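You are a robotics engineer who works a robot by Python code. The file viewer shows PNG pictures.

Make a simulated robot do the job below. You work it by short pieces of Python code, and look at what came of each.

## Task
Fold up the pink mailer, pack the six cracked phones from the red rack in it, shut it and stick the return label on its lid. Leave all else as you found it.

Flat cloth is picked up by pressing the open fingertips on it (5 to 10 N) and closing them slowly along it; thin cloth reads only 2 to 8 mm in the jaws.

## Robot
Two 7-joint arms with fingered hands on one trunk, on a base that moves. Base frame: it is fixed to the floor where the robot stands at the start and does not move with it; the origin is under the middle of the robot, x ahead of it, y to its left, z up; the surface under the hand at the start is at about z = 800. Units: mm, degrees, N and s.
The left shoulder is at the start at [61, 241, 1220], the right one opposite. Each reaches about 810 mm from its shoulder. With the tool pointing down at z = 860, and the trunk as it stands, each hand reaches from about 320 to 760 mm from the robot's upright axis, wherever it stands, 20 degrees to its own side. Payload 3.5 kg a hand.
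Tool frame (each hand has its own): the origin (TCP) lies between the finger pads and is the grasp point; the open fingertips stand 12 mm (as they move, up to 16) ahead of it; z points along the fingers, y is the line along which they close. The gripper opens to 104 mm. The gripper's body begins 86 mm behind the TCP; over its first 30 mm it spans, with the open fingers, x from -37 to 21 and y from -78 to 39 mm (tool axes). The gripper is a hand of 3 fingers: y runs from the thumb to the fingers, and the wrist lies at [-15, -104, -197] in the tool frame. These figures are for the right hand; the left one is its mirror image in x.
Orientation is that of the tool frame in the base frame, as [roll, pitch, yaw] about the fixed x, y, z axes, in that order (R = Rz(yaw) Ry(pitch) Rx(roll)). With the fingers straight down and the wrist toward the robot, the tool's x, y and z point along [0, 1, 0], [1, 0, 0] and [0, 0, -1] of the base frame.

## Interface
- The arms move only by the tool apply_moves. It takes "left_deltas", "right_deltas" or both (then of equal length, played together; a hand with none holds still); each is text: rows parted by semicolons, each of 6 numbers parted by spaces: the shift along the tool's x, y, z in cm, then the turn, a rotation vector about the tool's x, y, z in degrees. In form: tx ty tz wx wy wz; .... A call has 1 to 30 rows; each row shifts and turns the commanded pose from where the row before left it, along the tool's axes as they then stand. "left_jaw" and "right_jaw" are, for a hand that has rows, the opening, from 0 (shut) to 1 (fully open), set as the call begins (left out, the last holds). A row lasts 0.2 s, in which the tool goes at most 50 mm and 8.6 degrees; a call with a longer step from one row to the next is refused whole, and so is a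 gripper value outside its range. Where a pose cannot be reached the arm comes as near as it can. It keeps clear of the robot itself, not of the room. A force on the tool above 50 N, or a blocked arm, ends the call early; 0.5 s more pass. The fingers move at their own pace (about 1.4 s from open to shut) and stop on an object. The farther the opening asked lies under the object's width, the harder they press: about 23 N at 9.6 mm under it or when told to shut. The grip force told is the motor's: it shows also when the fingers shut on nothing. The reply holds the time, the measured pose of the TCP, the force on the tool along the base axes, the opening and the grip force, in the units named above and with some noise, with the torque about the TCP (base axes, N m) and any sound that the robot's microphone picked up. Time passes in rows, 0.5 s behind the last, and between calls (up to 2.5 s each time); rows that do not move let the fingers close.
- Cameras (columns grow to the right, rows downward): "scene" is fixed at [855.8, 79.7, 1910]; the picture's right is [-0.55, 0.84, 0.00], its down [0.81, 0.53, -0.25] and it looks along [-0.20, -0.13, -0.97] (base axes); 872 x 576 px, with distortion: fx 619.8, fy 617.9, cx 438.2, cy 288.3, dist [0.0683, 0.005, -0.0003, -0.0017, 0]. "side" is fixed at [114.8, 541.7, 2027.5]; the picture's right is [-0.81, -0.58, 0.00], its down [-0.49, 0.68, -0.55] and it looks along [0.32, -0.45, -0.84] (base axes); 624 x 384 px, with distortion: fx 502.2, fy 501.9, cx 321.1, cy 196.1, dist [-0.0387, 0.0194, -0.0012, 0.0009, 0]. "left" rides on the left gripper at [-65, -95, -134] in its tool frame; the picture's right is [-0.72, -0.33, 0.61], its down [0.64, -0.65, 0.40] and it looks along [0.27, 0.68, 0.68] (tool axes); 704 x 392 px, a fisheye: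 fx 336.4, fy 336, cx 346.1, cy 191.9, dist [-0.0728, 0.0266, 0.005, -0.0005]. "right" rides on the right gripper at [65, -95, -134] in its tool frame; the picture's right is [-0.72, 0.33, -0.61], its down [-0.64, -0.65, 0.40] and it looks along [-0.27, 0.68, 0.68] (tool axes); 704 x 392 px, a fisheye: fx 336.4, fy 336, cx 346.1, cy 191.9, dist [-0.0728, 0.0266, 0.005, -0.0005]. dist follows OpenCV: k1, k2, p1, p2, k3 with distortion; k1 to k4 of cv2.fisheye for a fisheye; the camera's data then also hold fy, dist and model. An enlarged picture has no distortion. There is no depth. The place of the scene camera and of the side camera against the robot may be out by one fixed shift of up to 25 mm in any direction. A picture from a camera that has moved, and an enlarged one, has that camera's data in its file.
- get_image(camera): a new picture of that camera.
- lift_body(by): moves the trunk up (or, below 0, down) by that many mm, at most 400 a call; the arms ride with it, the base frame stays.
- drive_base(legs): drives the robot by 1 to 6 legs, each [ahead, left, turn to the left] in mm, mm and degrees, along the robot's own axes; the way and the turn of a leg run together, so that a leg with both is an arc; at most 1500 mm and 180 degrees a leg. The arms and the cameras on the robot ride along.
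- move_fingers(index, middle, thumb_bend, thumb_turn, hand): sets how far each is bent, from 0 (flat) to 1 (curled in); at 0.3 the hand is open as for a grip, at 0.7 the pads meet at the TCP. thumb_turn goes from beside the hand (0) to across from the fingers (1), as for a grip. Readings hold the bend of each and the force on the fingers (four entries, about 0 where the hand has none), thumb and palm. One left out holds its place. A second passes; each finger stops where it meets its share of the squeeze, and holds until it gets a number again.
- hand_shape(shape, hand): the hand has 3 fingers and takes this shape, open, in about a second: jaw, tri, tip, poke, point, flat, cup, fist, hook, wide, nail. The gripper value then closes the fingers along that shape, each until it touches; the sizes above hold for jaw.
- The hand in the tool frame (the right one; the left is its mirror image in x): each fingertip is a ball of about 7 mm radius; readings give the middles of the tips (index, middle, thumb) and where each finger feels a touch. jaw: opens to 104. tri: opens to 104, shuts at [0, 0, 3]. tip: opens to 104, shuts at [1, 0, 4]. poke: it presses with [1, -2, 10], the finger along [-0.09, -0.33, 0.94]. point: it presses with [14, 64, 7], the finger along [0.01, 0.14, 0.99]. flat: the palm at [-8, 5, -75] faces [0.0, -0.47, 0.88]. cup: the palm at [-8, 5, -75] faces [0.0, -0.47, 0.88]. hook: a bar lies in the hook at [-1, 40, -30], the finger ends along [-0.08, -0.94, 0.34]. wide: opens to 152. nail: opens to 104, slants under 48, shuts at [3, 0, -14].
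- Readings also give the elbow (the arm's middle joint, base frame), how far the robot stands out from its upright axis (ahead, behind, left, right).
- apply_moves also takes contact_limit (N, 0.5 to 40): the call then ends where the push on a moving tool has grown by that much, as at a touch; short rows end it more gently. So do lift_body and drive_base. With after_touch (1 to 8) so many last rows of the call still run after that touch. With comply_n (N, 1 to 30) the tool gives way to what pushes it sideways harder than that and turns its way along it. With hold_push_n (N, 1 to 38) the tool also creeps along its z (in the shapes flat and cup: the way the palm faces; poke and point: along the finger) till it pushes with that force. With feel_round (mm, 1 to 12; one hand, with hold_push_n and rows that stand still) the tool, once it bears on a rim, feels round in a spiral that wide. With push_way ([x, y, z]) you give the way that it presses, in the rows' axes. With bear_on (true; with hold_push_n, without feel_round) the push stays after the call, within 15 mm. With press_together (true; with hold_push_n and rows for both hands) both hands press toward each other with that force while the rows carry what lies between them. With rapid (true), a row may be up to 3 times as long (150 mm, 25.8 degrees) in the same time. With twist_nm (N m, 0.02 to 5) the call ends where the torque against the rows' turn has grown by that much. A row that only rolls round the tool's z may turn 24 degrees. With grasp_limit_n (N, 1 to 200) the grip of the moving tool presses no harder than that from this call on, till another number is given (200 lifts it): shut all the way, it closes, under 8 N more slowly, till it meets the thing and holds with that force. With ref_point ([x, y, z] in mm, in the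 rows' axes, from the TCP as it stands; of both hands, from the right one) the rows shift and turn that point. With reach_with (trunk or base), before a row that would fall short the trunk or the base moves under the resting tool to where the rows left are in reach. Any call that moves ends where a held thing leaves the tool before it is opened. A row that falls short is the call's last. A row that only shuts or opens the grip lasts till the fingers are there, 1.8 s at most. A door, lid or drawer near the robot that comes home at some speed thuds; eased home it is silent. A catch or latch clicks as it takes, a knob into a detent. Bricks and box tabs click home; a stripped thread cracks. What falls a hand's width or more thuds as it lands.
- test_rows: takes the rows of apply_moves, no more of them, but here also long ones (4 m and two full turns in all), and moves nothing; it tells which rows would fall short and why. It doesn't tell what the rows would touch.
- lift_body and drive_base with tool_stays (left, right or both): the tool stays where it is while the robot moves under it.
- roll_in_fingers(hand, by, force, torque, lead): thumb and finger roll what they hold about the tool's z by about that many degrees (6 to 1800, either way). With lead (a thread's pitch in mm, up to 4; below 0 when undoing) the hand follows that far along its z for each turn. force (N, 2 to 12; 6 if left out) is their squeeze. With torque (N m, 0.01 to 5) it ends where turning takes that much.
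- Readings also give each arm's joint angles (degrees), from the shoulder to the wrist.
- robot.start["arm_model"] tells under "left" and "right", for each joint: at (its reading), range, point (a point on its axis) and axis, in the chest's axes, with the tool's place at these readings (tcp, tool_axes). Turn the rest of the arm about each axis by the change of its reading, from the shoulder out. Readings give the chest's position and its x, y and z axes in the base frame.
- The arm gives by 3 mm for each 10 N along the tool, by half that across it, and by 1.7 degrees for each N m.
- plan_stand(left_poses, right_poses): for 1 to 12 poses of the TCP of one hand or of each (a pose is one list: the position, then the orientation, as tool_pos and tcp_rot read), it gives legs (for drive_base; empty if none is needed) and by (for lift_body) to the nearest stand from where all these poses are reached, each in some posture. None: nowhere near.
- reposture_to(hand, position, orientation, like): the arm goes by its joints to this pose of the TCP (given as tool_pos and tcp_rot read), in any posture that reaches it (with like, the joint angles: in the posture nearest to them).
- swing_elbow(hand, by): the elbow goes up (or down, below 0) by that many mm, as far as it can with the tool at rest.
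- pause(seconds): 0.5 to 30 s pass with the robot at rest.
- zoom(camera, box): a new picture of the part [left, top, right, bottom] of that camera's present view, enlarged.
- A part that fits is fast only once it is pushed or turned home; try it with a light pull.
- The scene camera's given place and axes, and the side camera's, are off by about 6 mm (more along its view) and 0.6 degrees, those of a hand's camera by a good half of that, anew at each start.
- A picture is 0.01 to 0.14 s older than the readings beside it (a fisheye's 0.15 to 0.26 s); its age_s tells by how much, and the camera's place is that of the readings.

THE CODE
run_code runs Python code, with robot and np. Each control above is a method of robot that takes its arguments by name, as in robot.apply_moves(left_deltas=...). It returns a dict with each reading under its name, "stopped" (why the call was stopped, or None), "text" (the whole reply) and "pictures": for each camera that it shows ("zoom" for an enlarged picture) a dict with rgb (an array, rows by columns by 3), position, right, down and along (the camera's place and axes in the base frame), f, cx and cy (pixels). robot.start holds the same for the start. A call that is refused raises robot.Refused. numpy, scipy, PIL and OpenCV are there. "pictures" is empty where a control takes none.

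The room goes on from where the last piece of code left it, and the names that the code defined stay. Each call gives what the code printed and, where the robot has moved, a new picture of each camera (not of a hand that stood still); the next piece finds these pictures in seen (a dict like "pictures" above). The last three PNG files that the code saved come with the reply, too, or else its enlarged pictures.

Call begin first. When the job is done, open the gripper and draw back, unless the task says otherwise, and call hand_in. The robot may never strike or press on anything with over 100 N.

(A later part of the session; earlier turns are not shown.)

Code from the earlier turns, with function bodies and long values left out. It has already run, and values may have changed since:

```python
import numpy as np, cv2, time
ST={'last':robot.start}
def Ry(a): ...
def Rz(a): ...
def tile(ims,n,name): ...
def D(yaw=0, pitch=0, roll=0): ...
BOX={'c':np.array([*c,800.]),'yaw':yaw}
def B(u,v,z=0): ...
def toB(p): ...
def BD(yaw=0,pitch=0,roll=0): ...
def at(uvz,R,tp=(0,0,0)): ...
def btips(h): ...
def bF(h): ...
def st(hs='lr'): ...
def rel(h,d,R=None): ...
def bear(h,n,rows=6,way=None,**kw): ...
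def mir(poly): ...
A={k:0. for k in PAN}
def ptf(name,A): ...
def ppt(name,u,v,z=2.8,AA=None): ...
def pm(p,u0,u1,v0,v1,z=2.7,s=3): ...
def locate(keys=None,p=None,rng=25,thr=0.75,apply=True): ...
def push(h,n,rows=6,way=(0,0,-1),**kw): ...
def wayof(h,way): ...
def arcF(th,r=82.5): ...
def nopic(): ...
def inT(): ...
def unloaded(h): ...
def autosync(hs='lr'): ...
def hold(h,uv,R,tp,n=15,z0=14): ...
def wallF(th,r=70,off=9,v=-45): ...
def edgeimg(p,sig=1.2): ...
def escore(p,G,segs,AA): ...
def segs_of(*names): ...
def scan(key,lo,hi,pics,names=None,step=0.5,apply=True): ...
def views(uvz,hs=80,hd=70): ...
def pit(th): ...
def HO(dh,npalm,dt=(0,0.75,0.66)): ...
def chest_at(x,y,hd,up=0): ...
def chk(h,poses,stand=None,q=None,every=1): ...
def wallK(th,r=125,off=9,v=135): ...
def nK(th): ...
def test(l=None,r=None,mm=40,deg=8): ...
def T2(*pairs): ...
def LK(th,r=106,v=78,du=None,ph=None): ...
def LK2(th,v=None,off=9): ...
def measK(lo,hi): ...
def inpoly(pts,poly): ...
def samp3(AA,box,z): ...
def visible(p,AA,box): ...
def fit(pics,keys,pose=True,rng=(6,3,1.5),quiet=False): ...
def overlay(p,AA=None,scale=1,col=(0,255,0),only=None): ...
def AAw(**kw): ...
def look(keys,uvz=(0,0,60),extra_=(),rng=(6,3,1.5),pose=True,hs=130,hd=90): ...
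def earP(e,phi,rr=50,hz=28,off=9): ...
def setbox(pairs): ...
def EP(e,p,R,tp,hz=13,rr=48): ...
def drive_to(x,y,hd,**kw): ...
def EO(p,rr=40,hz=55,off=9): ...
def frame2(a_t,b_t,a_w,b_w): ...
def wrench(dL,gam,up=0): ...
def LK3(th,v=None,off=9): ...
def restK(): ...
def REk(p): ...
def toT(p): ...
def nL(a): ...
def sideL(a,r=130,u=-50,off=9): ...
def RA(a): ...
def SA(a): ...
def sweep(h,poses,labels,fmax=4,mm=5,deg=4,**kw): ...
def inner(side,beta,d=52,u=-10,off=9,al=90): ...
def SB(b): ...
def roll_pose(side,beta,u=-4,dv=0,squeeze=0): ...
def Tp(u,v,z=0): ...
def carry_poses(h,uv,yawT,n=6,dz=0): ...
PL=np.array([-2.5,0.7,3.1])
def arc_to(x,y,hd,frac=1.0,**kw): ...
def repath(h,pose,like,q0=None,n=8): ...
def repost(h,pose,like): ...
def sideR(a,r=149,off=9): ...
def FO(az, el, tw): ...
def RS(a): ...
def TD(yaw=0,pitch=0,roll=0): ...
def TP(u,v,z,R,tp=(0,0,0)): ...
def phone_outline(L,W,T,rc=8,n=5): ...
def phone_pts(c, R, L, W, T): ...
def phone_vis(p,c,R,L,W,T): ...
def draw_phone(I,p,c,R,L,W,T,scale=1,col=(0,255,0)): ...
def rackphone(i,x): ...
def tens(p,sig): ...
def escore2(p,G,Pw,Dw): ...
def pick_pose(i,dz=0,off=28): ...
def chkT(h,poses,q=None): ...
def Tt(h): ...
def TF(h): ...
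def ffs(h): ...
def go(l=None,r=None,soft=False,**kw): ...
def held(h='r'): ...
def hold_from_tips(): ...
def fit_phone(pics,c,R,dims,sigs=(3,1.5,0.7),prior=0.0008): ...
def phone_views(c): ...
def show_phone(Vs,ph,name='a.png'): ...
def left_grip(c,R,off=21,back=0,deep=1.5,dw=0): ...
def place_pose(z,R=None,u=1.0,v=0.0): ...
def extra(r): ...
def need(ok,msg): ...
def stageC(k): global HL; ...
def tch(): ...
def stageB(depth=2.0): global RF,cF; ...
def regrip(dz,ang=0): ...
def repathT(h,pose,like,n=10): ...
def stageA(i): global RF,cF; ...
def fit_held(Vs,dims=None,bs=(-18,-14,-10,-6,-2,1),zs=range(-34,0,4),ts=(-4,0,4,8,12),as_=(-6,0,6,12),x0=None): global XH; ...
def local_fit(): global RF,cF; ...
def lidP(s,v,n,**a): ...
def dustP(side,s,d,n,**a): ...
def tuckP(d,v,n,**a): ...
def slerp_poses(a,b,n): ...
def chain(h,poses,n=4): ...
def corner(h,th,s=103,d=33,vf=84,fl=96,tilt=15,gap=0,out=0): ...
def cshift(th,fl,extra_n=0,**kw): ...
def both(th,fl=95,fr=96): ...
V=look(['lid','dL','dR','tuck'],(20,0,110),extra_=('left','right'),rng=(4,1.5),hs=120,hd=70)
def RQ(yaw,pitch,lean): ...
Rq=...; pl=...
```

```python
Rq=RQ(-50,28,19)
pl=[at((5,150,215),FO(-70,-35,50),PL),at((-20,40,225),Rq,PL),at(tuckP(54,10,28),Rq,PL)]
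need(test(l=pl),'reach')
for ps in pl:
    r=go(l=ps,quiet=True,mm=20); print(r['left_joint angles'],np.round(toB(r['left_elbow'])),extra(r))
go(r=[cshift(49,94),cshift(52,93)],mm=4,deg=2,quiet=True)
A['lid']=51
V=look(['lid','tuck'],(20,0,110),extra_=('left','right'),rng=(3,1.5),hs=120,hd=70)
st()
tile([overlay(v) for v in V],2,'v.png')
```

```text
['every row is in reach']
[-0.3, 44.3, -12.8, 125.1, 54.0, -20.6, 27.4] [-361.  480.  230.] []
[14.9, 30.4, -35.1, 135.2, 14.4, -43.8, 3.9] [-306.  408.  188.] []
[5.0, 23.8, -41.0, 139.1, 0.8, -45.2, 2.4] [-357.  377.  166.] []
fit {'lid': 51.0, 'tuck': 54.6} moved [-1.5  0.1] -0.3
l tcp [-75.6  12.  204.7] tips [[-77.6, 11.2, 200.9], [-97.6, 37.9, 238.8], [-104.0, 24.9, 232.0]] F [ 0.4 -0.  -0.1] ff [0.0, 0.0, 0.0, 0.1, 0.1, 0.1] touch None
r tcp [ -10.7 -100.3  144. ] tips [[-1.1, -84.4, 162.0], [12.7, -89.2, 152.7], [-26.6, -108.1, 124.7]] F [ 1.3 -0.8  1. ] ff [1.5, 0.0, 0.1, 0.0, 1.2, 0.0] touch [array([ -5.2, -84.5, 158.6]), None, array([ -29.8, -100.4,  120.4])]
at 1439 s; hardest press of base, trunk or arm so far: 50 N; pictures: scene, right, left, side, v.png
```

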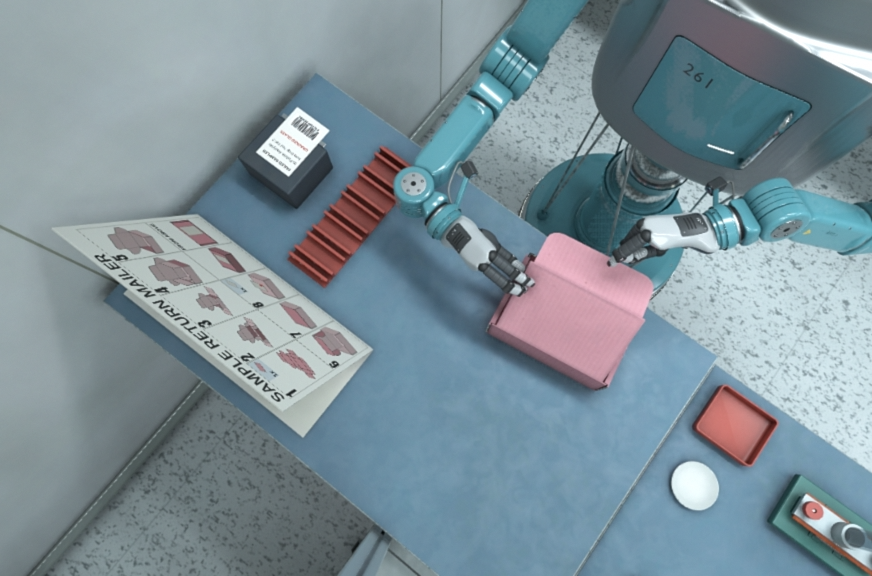

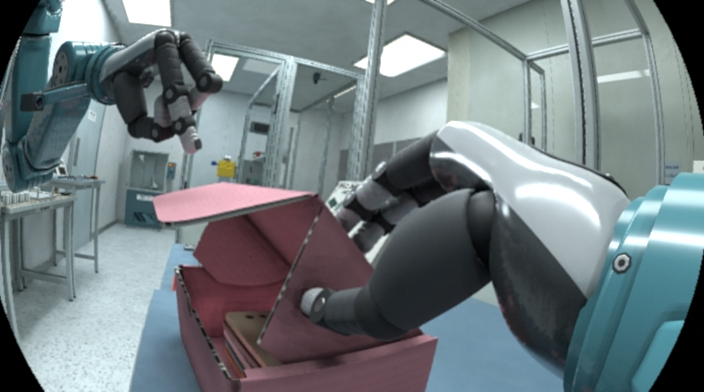

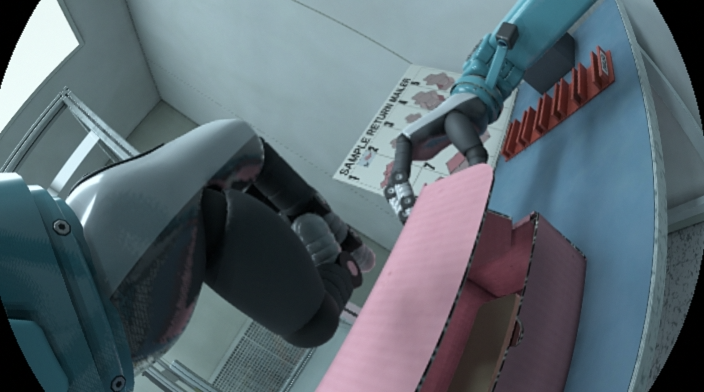

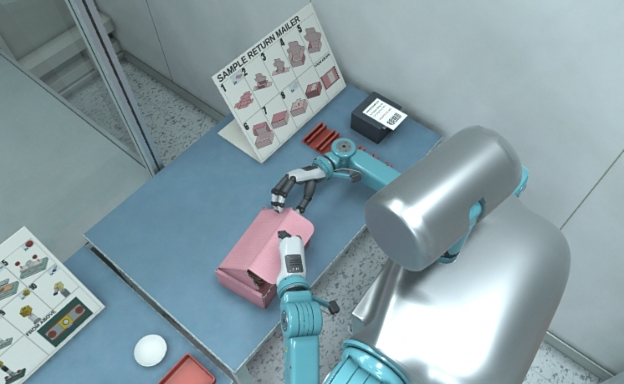

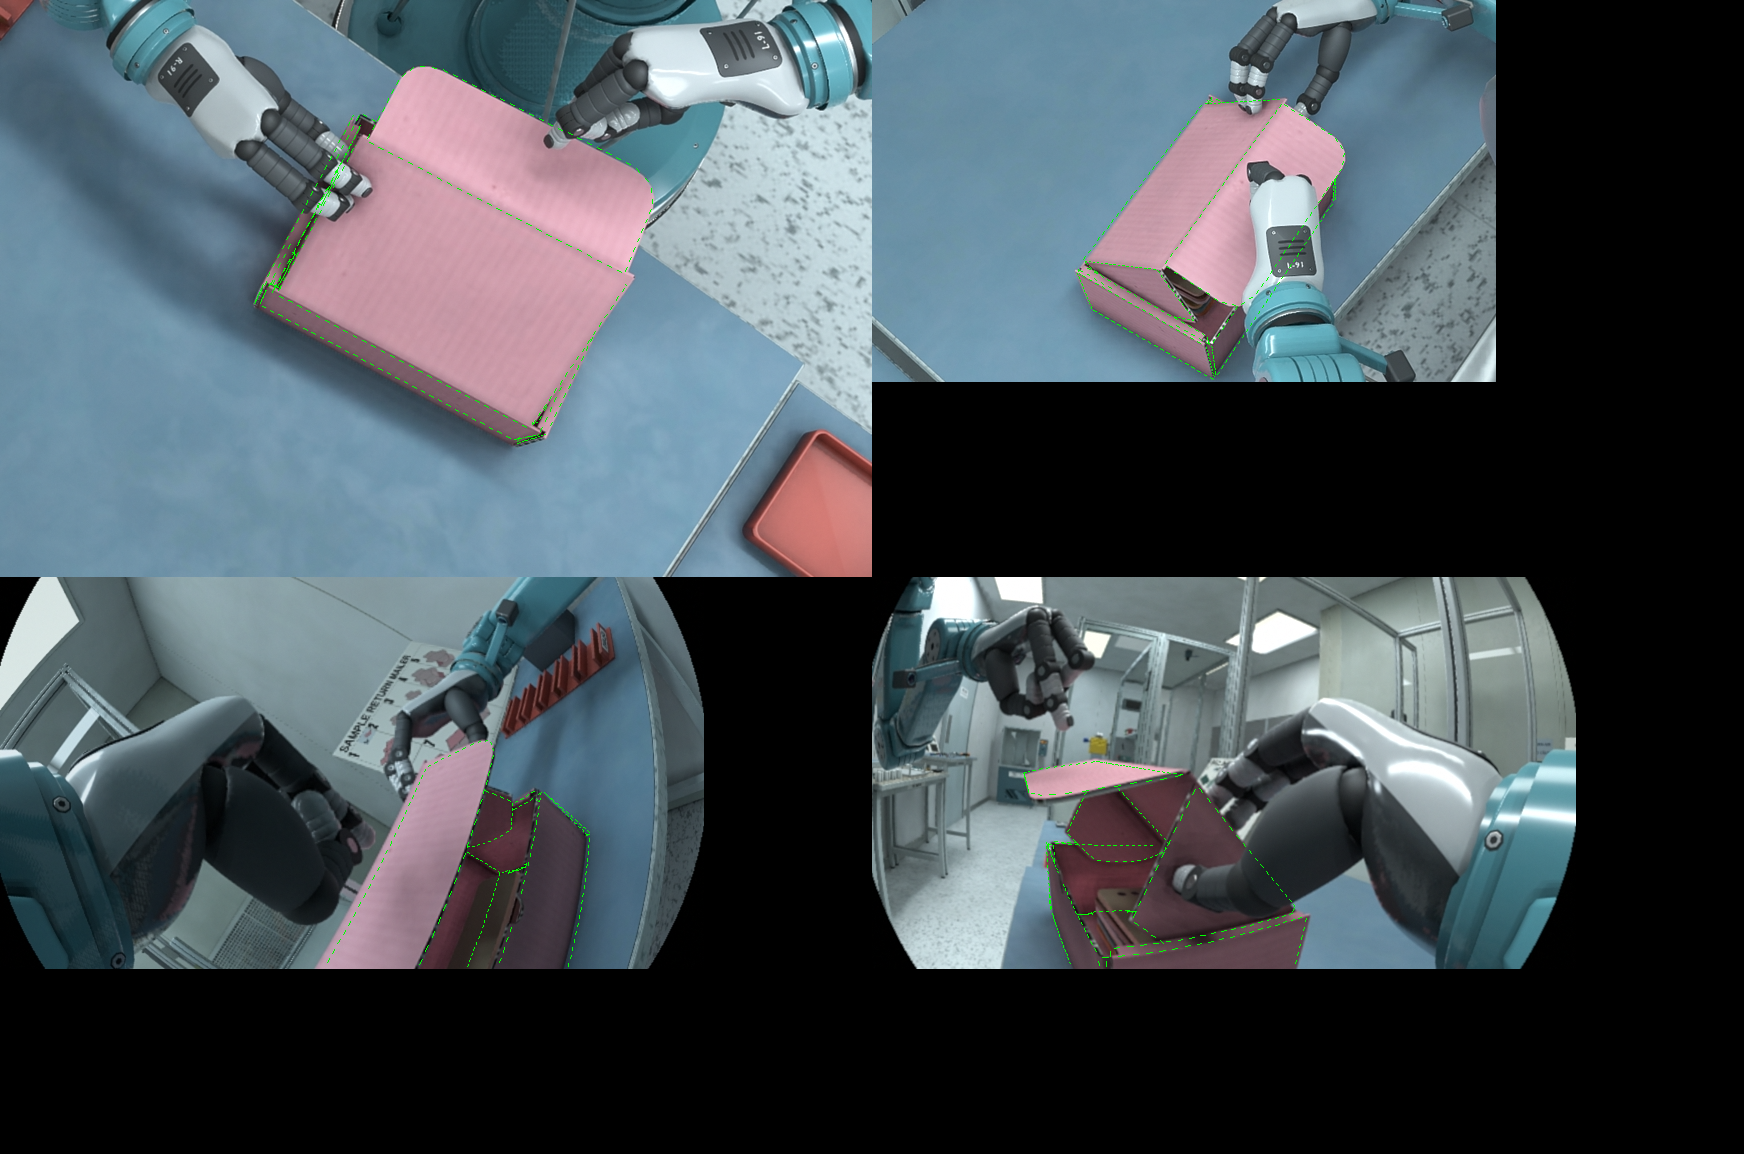

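```python
BOX['c']=B(0.7,0,0)
go(l=at(tuckP(52,10,14),Rq,PL),mm=6,quiet=True)
for f in [55,64,72,80,88,95,101]:
    d=np.interp(f,[55,104],[52,45])
    go(l=at(tuckP(d,10,9,tuck=f),Rq,PL),mm=4,quiet=True)
    fl_,fr_=ST['last']['left_finger forces'],ST['last']['right_finger forces']
    print(f,'L',bF('l'),fl_,btips('l')[0],np.round(tuckP(d,10,9,tuck=f),1),'R',bF('r'),fr_)
    if max(fl_+fr_)>7: break
A['tuck']=f-4; A['lid']=53
V=look(['lid','tuck'],(0,0,110),extra_=('left','right'),rng=(6,3,1.5),hs=120,hd=70)
tile([overlay(v) for v in V],2,'v.png'); print('tuck tip',np.round(tuckP(77.5,0,0),1))
```

```text
55 L [-0.7 -0.3  0.1] [0.0, 0.0, 0.1, 0.0, 0.0, 0.1] [-83.6  11.9 168.6] [-80.3  10.  169.8] R [ 1.2 -1.7  0.7] [1.5, 0.1, 0.0, 0.0, 0.9, 0.0]
64 L [-1.4  0.3  0.1] [0.8, 0.0, 0.0, 0.0, 0.0, 0.0] [-78.2   9.6 162.6] [-77.9  10.  162.1] R [ 0.6 -0.9  0.6] [1.3, 0.1, 0.0, 0.0, 1.1, 0.1]
72 L [-0.7  0.7  1.4] [1.8, 0.0, 0.0, 0.0, 0.0, 0.0] [-76.   10.  158.1] [-74.9  10.  155.8] R [ 0.9 -1.7  1.4] [1.2, 0.0, 0.0, 0.1, 0.9, 0.1]
80 L [-2.7 -1.1  2.1] [2.9, 0.1, 0.0, 0.1, 0.1, 0.1] [-73.6   9.7 152.2] [-71.2  10.  150.2] R [ 0.6 -0.8 -0.4] [0.8, 0.0, 0.1, 0.0, 0.9, 0.0]
88 L [-2.3 -1.1  2.6] [2.9, 0.0, 0.0, 0.0, 0.1, 0.0] [-67.6   9.8 144.9] [-66.8  10.  145.2] R [ 0.  -0.8  0.3] [0.4, 0.1, 0.0, 0.0, 1.0, 0.0]
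95 L [-2.2  1.2  2.2] [3.0, 0.0, 0.0, 0.1, 0.0, 0.0] [-64.7  10.  142.3] [-62.5  10.  141.5] R [ 0.8 -0.5  0.9] [0.5, 0.1, 0.1, 0.0, 1.2, 0.0]
101 L [-3.9  1.8  1.6] [4.0, 0.0, 0.1, 0.1, 0.0, 0.0] [-60.9   9.1 140.2] [-58.5  10.  138.7] R [ 0.4 -0.9  0.2] [0.6, 0.0, 0.1, 0.0, 1.1, 0.0]
fit {'lid': 51.1, 'tuck': 98.9} moved [-0.4  0. ] -0.15
tuck tip [-69.6   0.  107.7]
at 1446 s; hardest press of base, trunk or arm so far: 50 N; pictures: scene, left, side, v.png
```

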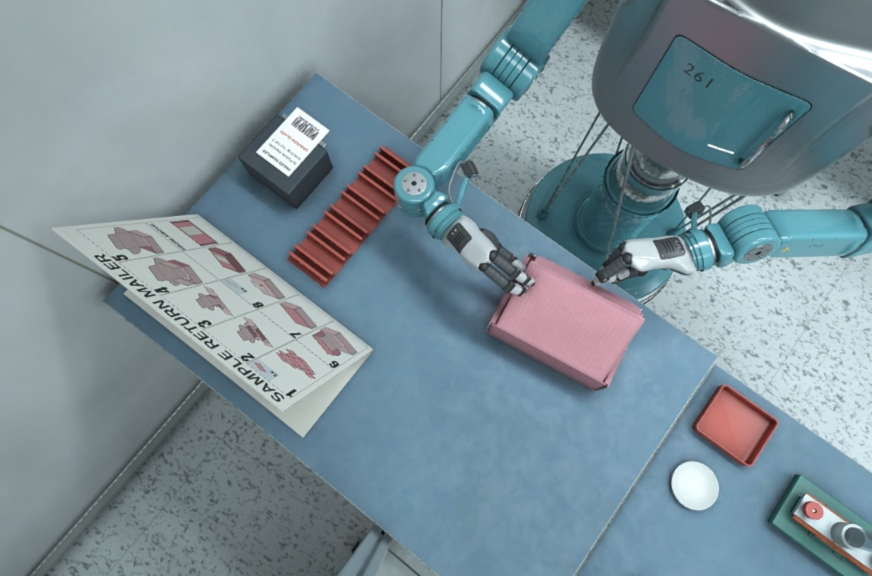

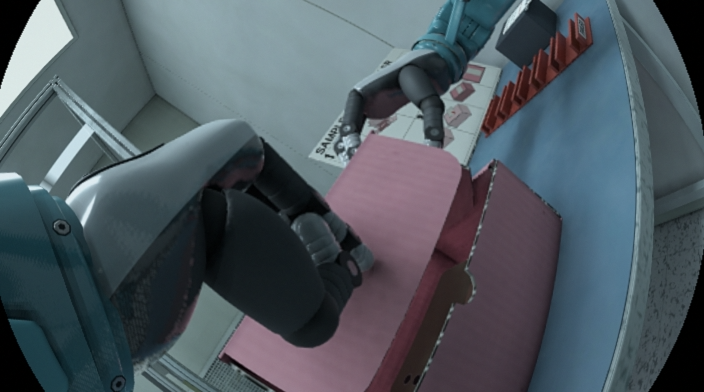

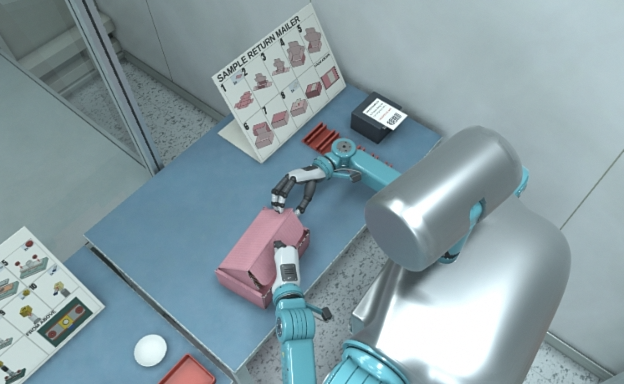

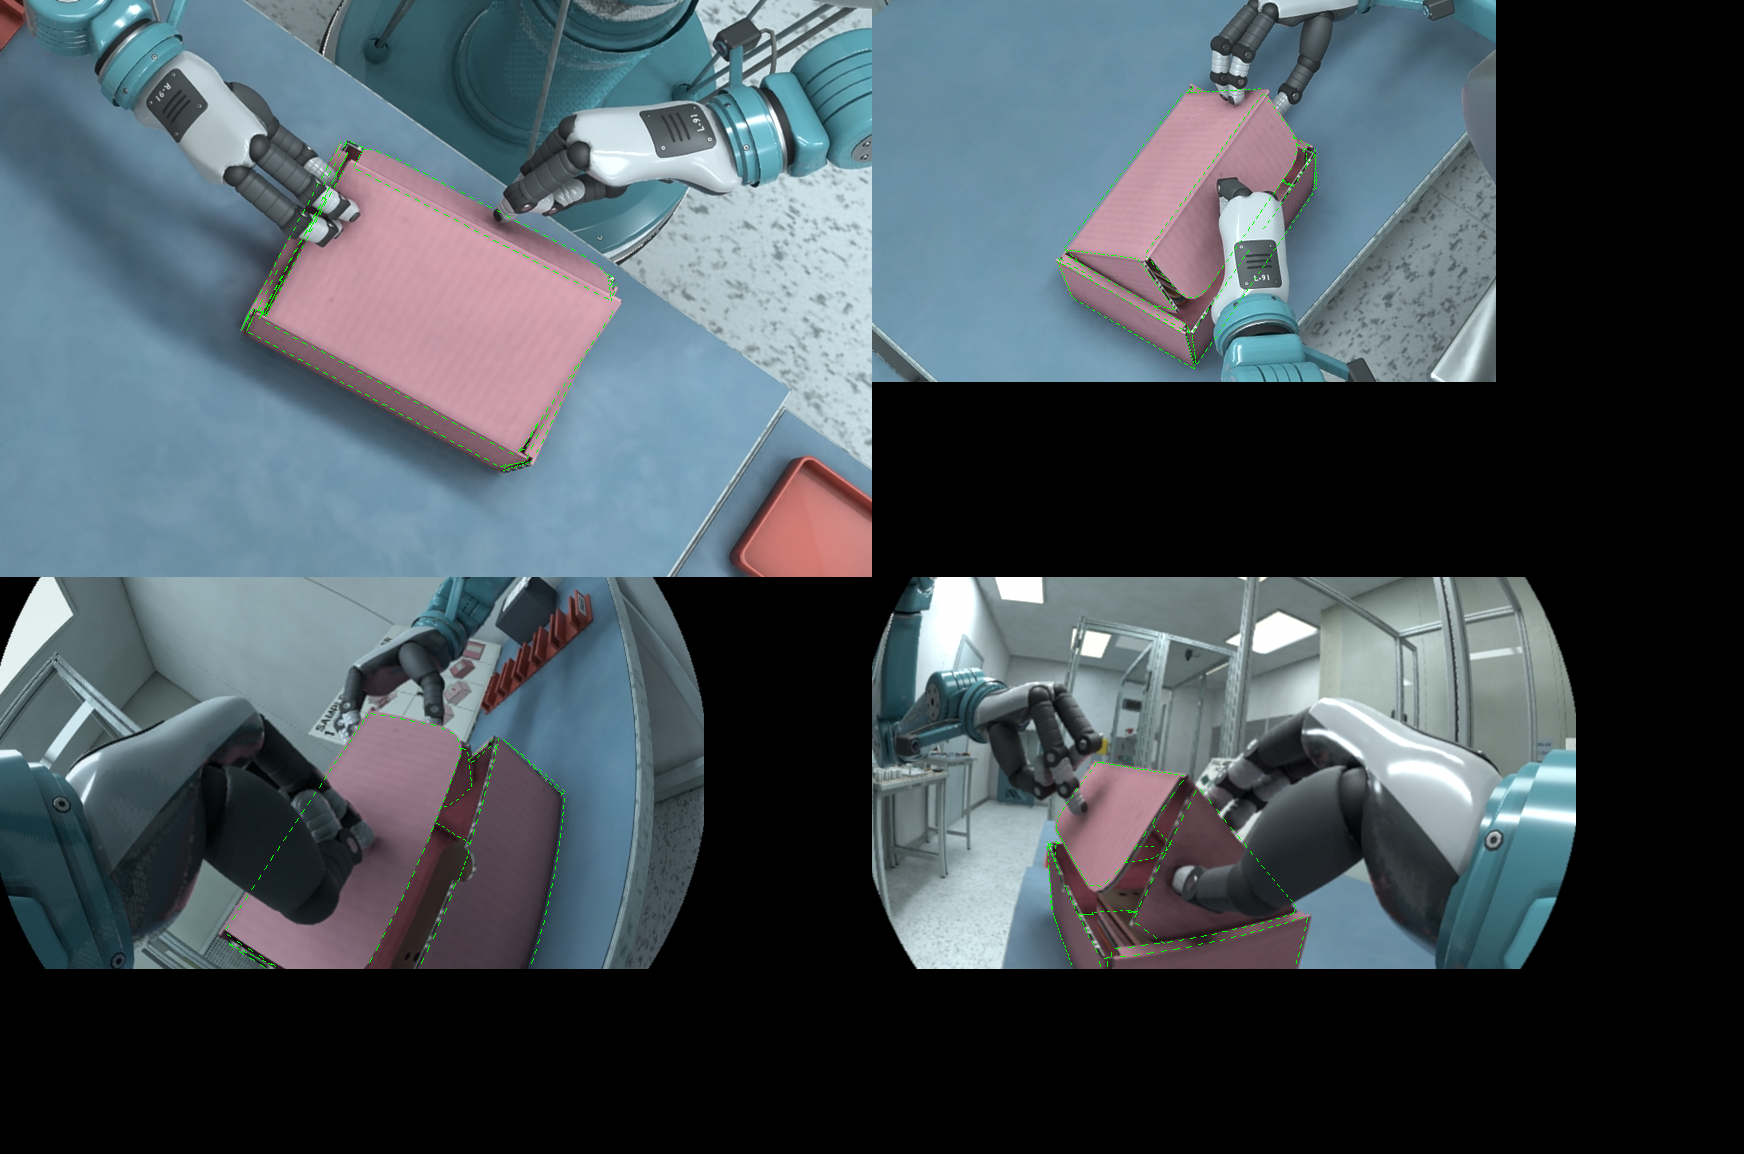

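```python
def both2(th,f,d=45):
    go(l=at(tuckP(d,10,9,tuck=f,lid=th-1),Rq,PL),r=cshift(th,93),mm=3,deg=2,quiet=True)
    fl_,fr_=ST['last']['left_finger forces'],ST['last']['right_finger forces']
    print(th,f,'L',bF('l'),fl_,btips('l')[0],'R',bF('r'),fr_,extra(ST['last']))
    return max(fl_+fr_)<7
for th,f in [(54,103),(57,105),(59,105.5)]:
    if not both2(th,f): break
A['tuck']=102; A['lid']=th-1
V=look(['lid','tuck'],(0,0,100),extra_=('left','right'),rng=(3,1.5),hs=110,hd=65)
tile([overlay(v) for v in V],2,'v.png'); print('tuck tip',np.round(tuckP(77.5,0,0),1),'wall',np.round(ppt('F',-152,50,z=2.8),1))
```

```text
54 103 L [-3.1  0.7  1.2] [3.8, 0.0, 0.1, 0.0, 0.0, 0.0] [-60.1  10.8 135. ] R [ 1.6 -1.3  0.6] [1.4, 0.0, 0.0, 0.0, 1.0, 0.1] []
57 105 L [-3.9 -0.5  1.2] [3.7, 0.0, 0.0, 0.1, 0.0, 0.1] [-60.3   8.2 126. ] R [ 2.3 -1.2  0.7] [1.1, 0.1, 0.0, 0.0, 1.2, 0.0] []
59 105.5 L [-3.3  0.7  1.3] [3.2, 0.1, 0.1, 0.0, 0.0, 0.0] [-61.4   9.9 121.5] R [ 0.6 -1.4  1.6] [1.3, 0.0, 0.0, 0.1, 0.8, 0.0] []
fit {'lid': 58.0, 'tuck': 101.2} moved [ 1.1 -0.1] 0.15
tuck tip [-68.5   0.   89.2] wall [-72.4  50.   84.1]
at 1449 s; hardest press of base, trunk or arm so far: 50 N; pictures: scene, right, left, side, v.png
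```

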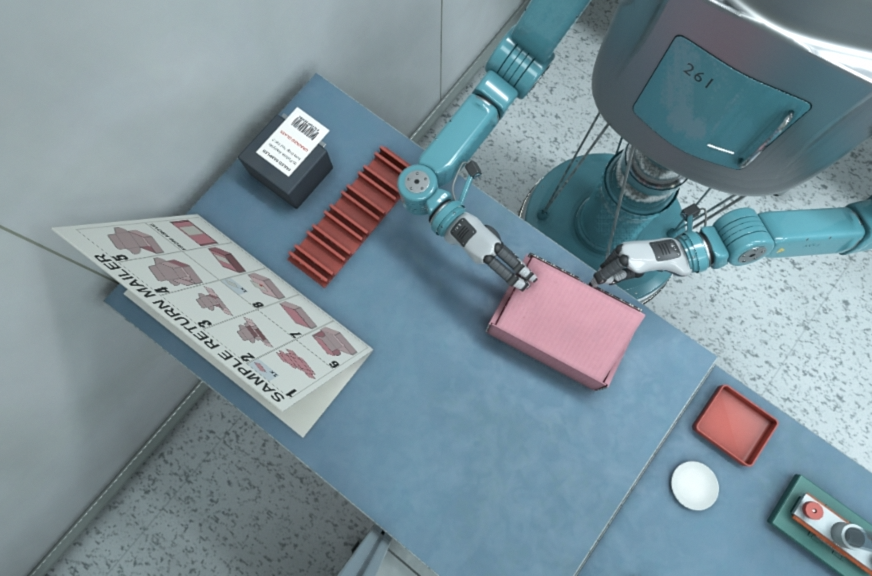

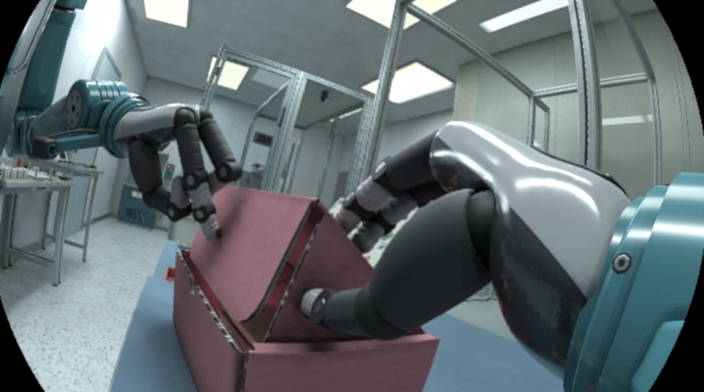

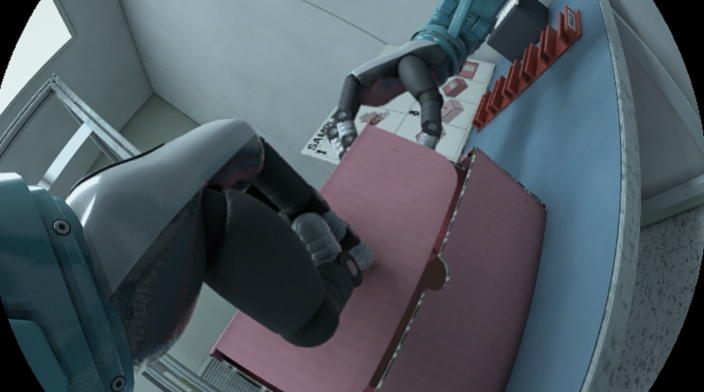

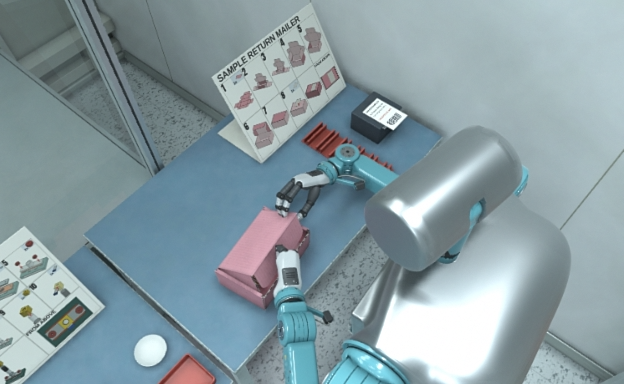

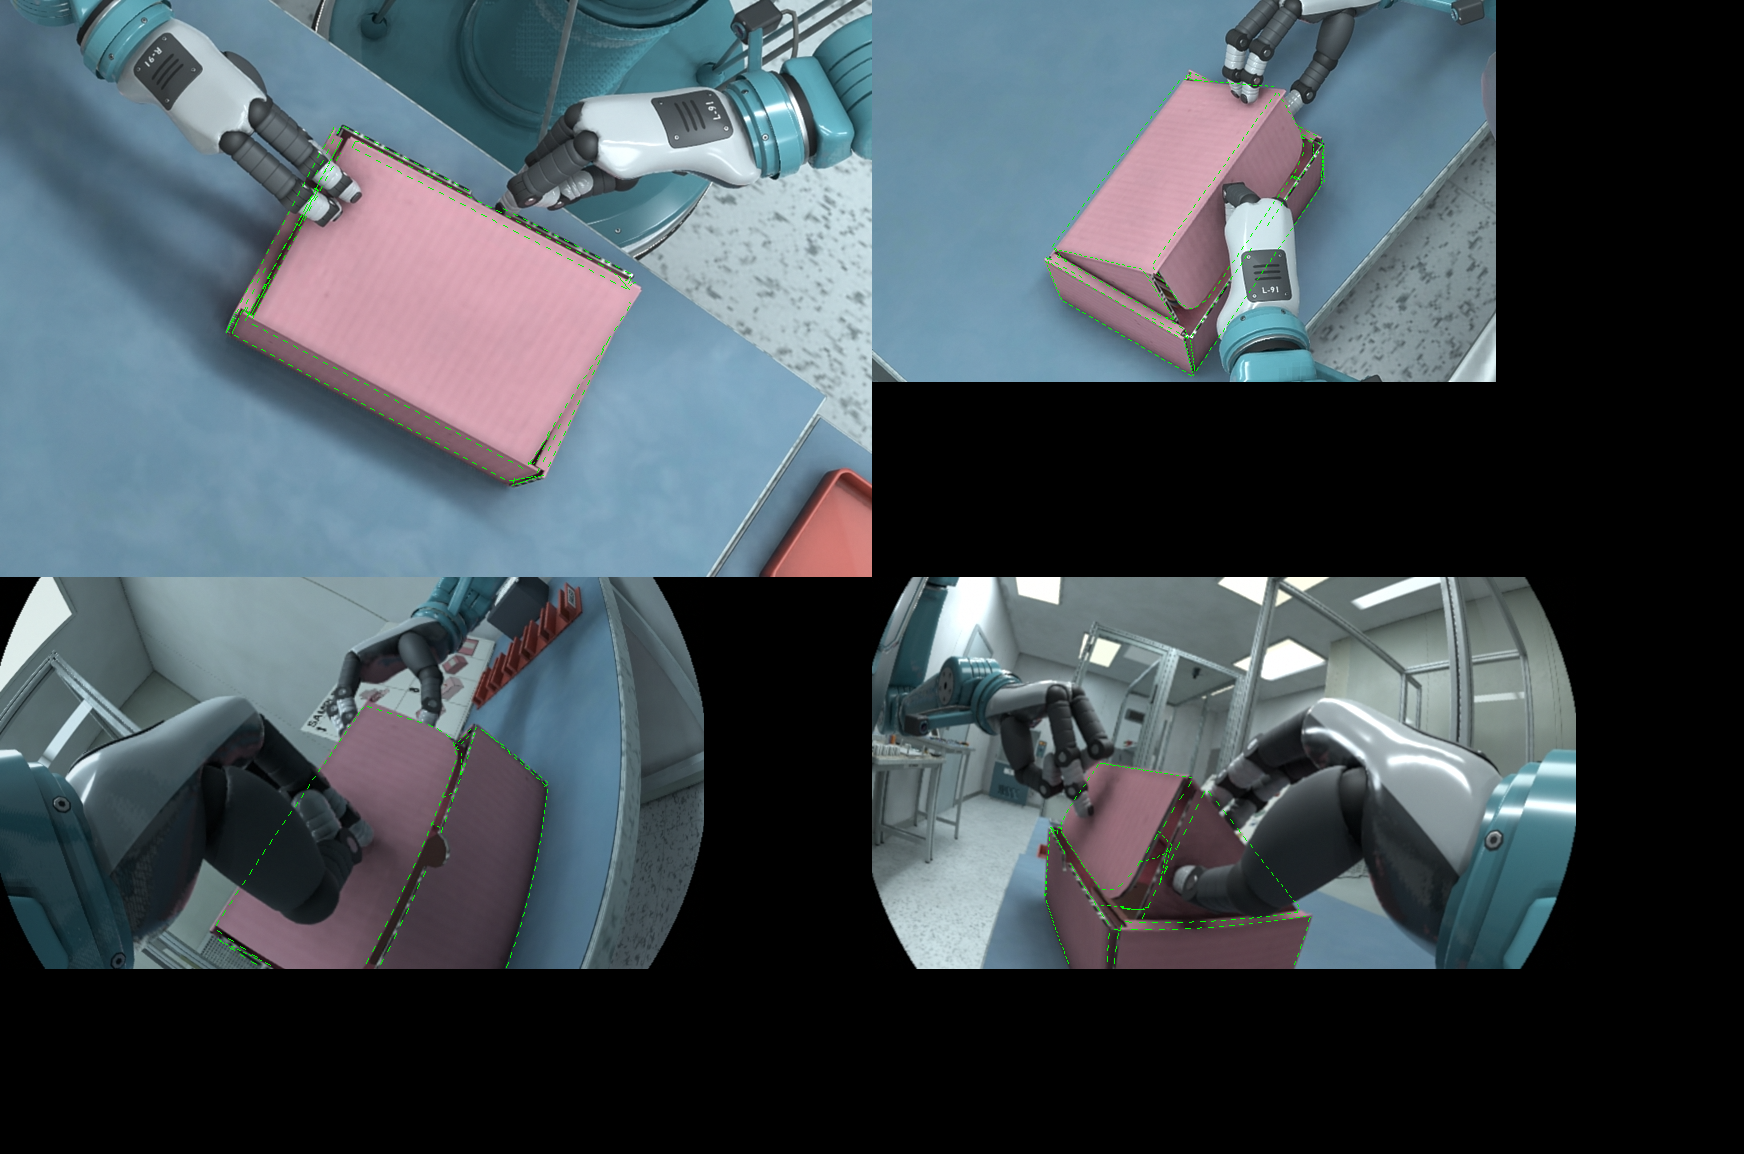

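```python
for th,f in [(60,106),(62,106),(64,105.5),(66,104.5)]:
    if not both2(th,f): break
A['tuck']=101; A['lid']=th-1
V=look(['lid','tuck'],(0,0,100),extra_=('left','right'),rng=(3,1.5),hs=110,hd=65)
tile([overlay(v) for v in V],2,'v.png'); print('tuck tip',np.round(tuckP(77.5,0,0),1)); st()
```

```text
60 106 L [-2.9  1.   1.3] [3.2, 0.1, 0.0, 0.0, 0.1, 0.0] [-62.4   8.5 118.8] R [-0.9 -1.   1.5] [1.0, 0.1, 0.0, 0.0, 1.1, 0.0] []
62 106 L [-1.8  0.8 -0.5] [2.6, 0.1, 0.0, 0.1, 0.1, 0.0] [-62.3   8.2 115.9] R [ 0.3 -0.9  1.7] [1.8, 0.0, 0.0, 0.0, 1.2, 0.0] []
64 105.5 L [-2.5  0.3  1. ] [2.3, 0.0, 0.1, 0.0, 0.1, 0.0] [-62.5   8.8 110.5] R [ 0.1 -0.3  1.5] [1.6, 0.1, 0.0, 0.0, 1.2, 0.1] []
66 104.5 L [-2.1 -0.3  0.4] [2.3, 0.0, 0.0, 0.0, 0.0, 0.0] [-63.8   8.3 107.8] R [-0.5 -2.4  1.8] [1.9, 0.1, 0.0, 0.0, 1.2, 0.1] []
fit {'lid': 63.9, 'tuck': 105.1} moved [ 0.4 -0. ] -0.15
tuck tip [-63.2   0.   73.3]
l tcp [-67.1  13.  108.9] tips [[-64.2, 8.1, 107.8], [-89.0, 38.8, 143.1], [-95.4, 25.8, 136.3]] F [-2.1 -0.3  0.4] ff [2.3, 0.0, 0.0, 0.0, 0.0, 0.0] touch [array([-56.5,   8. , 106.1]), None, None]
r tcp [ -25.4 -100.   120.3] tips [[-20.8, -83.5, 140.5], [-4.9, -88.8, 134.6], [-36.0, -107.8, 97.7]] F [-0.5 -2.4  1.8] ff [1.9, 0.1, 0.0, 0.0, 1.2, 0.1] touch [array([-24.2, -84. , 135.7]), None, array([ -38.7, -100.7,   93.3])]
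at 1453 s; hardest press of base, trunk or arm so far: 50 N; pictures: scene, right, left, side, v.png
```

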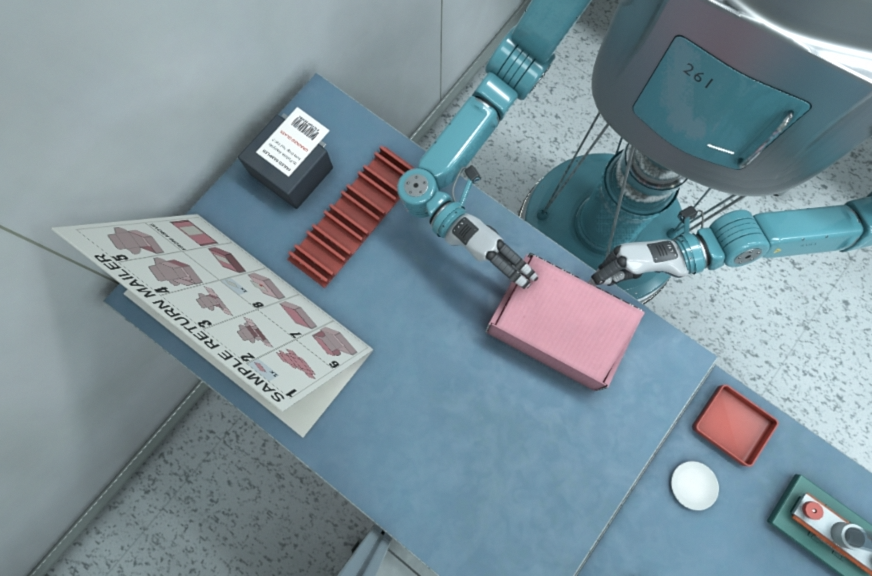

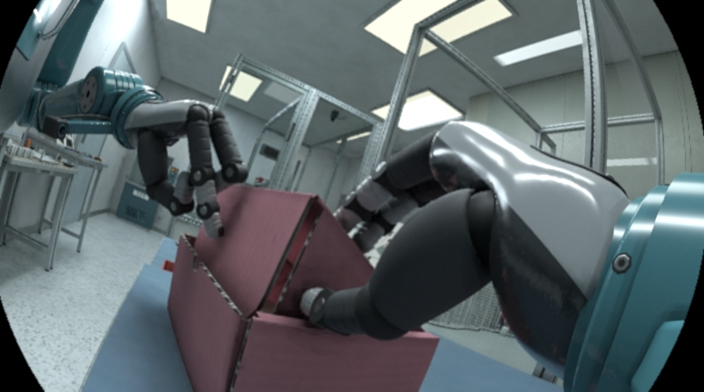

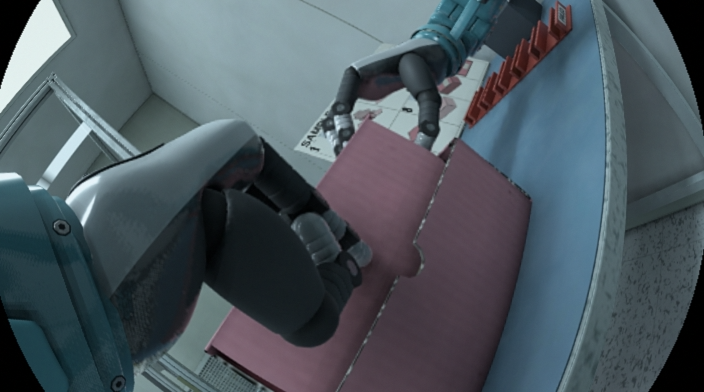

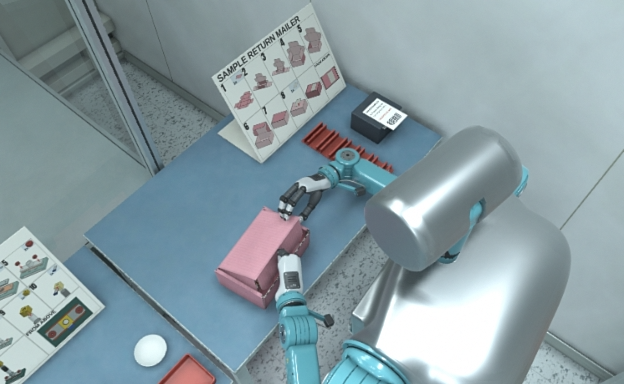

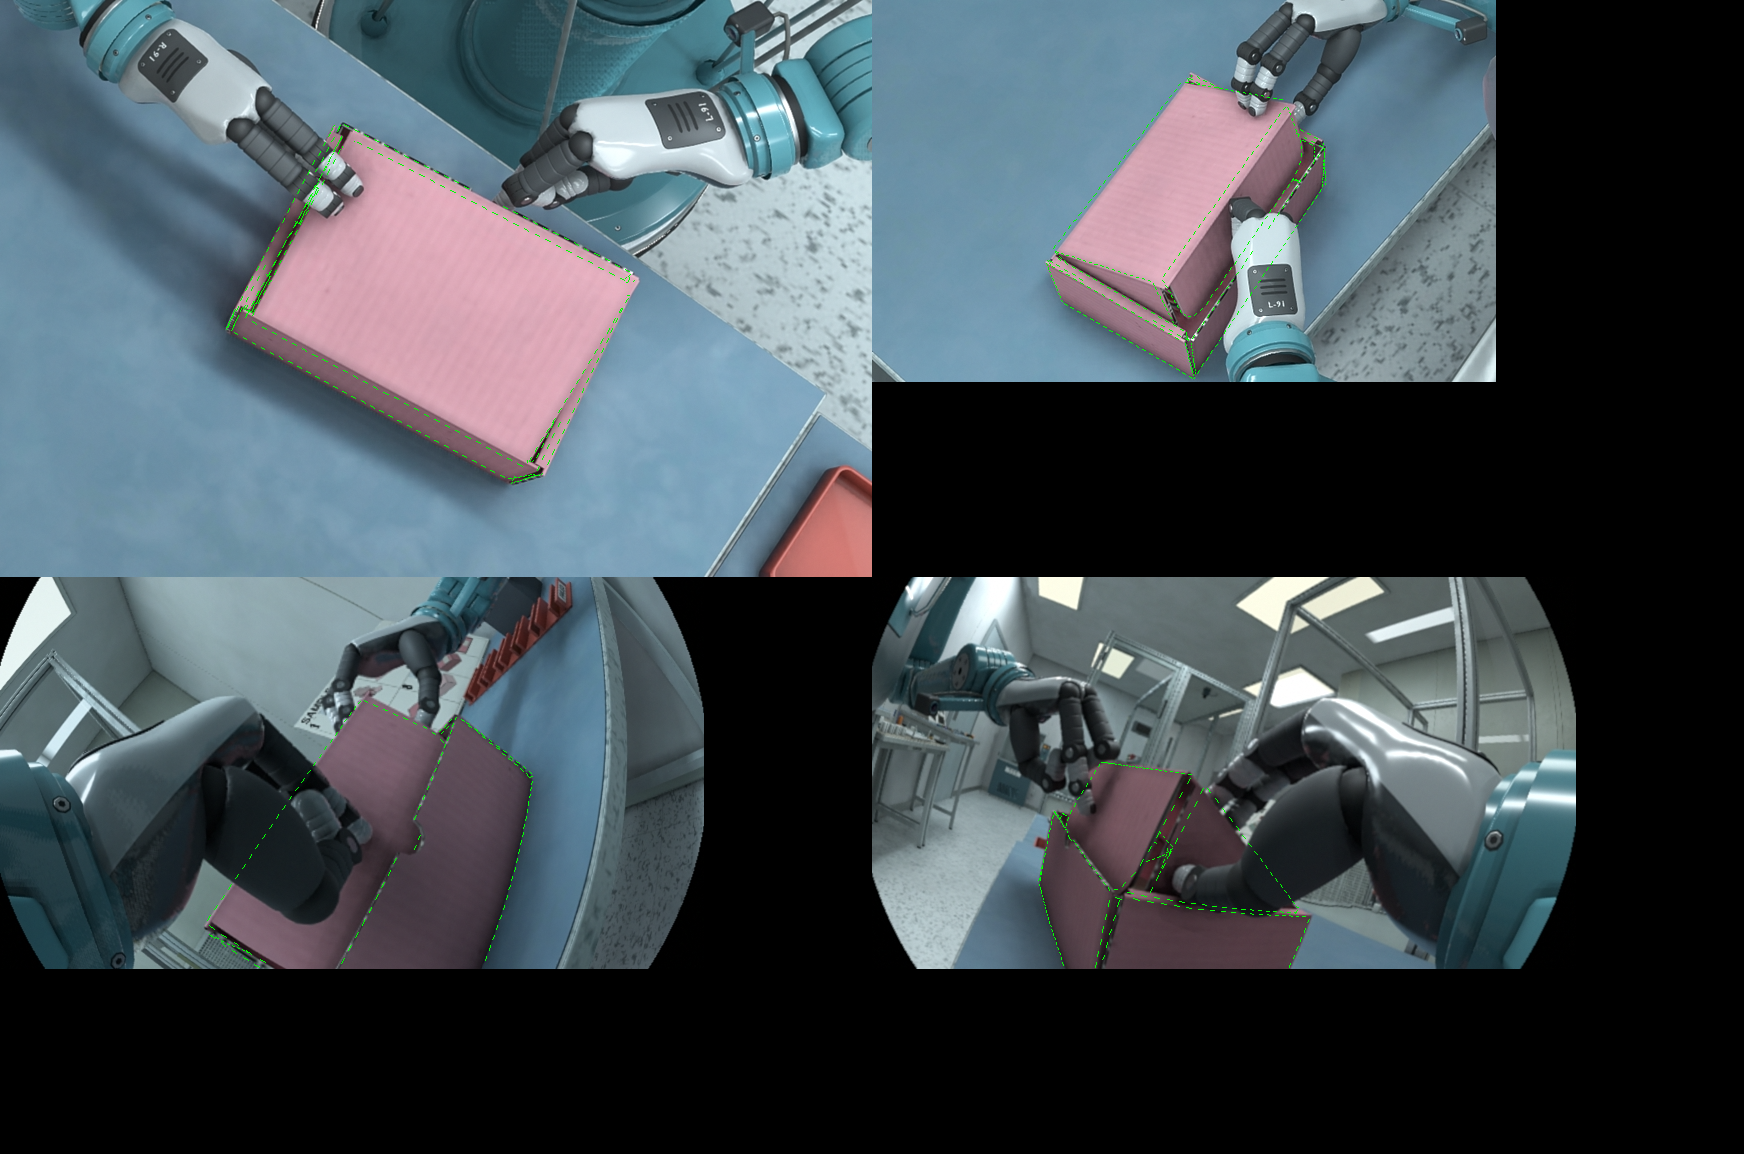

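```python
go(l=[rel('l',(-8,0,2)),rel('l',(-18,0,12))],mm=3,quiet=True); st()
Rd=BD(-45,5)
pl=[at((-85,15,190),Rq,PL),at(lidP(116,10,40),Rd,PL),at(lidP(116,10,16),Rd,PL)]
need(test(l=pl),'reach')
r=go(l=pl,mm=15,deg=5,quiet=True); print(r['left_joint angles'])
go(l=at(lidP(116,10,9,lid=65.5),Rd,PL),mm=3,quiet=True); st()
A['tuck']=98
V=look(['lid','tuck'],(0,0,100),extra_=('left','right'),rng=(3,1.5),hs=110,hd=65)
tile([overlay(v) for v in V],2,'v.png')
```

```text
l tcp [-83.8  11.7 119. ] tips [[-83.2, 8.3, 116.9], [-105.7, 37.6, 153.2], [-112.1, 24.6, 146.4]] F [ 0.2 -0.2 -0.1] ff [0.1, 0.1, 0.0, 0.0, 0.0, 0.0] touch None
r tcp [-25.2 -99.8 120.1] tips [[-20.6, -83.3, 140.3], [-4.7, -88.6, 134.4], [-35.8, -107.6, 97.5]] F [-1.1 -0.6  2.2] ff [1.5, 0.0, 0.0, 0.1, 1.1, 0.0] touch [array([-23.6, -84. , 135.7]), None, array([ -38. , -100.5,   93.2])]
['every row is in reach']
[33.5, 12.8, -40.9, 116.9, 24.5, -85.7, 12.5]
l tcp [-26.   11.  149.3] tips [[-26.7, 8.3, 146.3], [-25.2, 23.6, 195.8], [-33.9, 11.5, 190.0]] F [ 0.1 -0.7  0. ] ff [0.0, 0.0, 0.1, 0.0, 0.0, 0.1] touch None
r tcp [-25.2 -99.9 120.3] tips [[-20.5, -83.4, 140.5], [-4.7, -88.8, 134.6], [-35.8, -107.7, 97.7]] F [-0.  -1.6  1.9] ff [1.3, 0.0, 0.1, 0.0, 1.0, 0.0] touch [array([-23.8, -84.5, 134.9]), None, array([ -38.7, -101.1,   93.6])]
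fit {'lid': 61.6, 'tuck': 96.9} moved [-0.4  0. ] 0.15
at 1459 s; hardest press of base, trunk or arm so far: 50 N; pictures: scene, left, side, v.png
```

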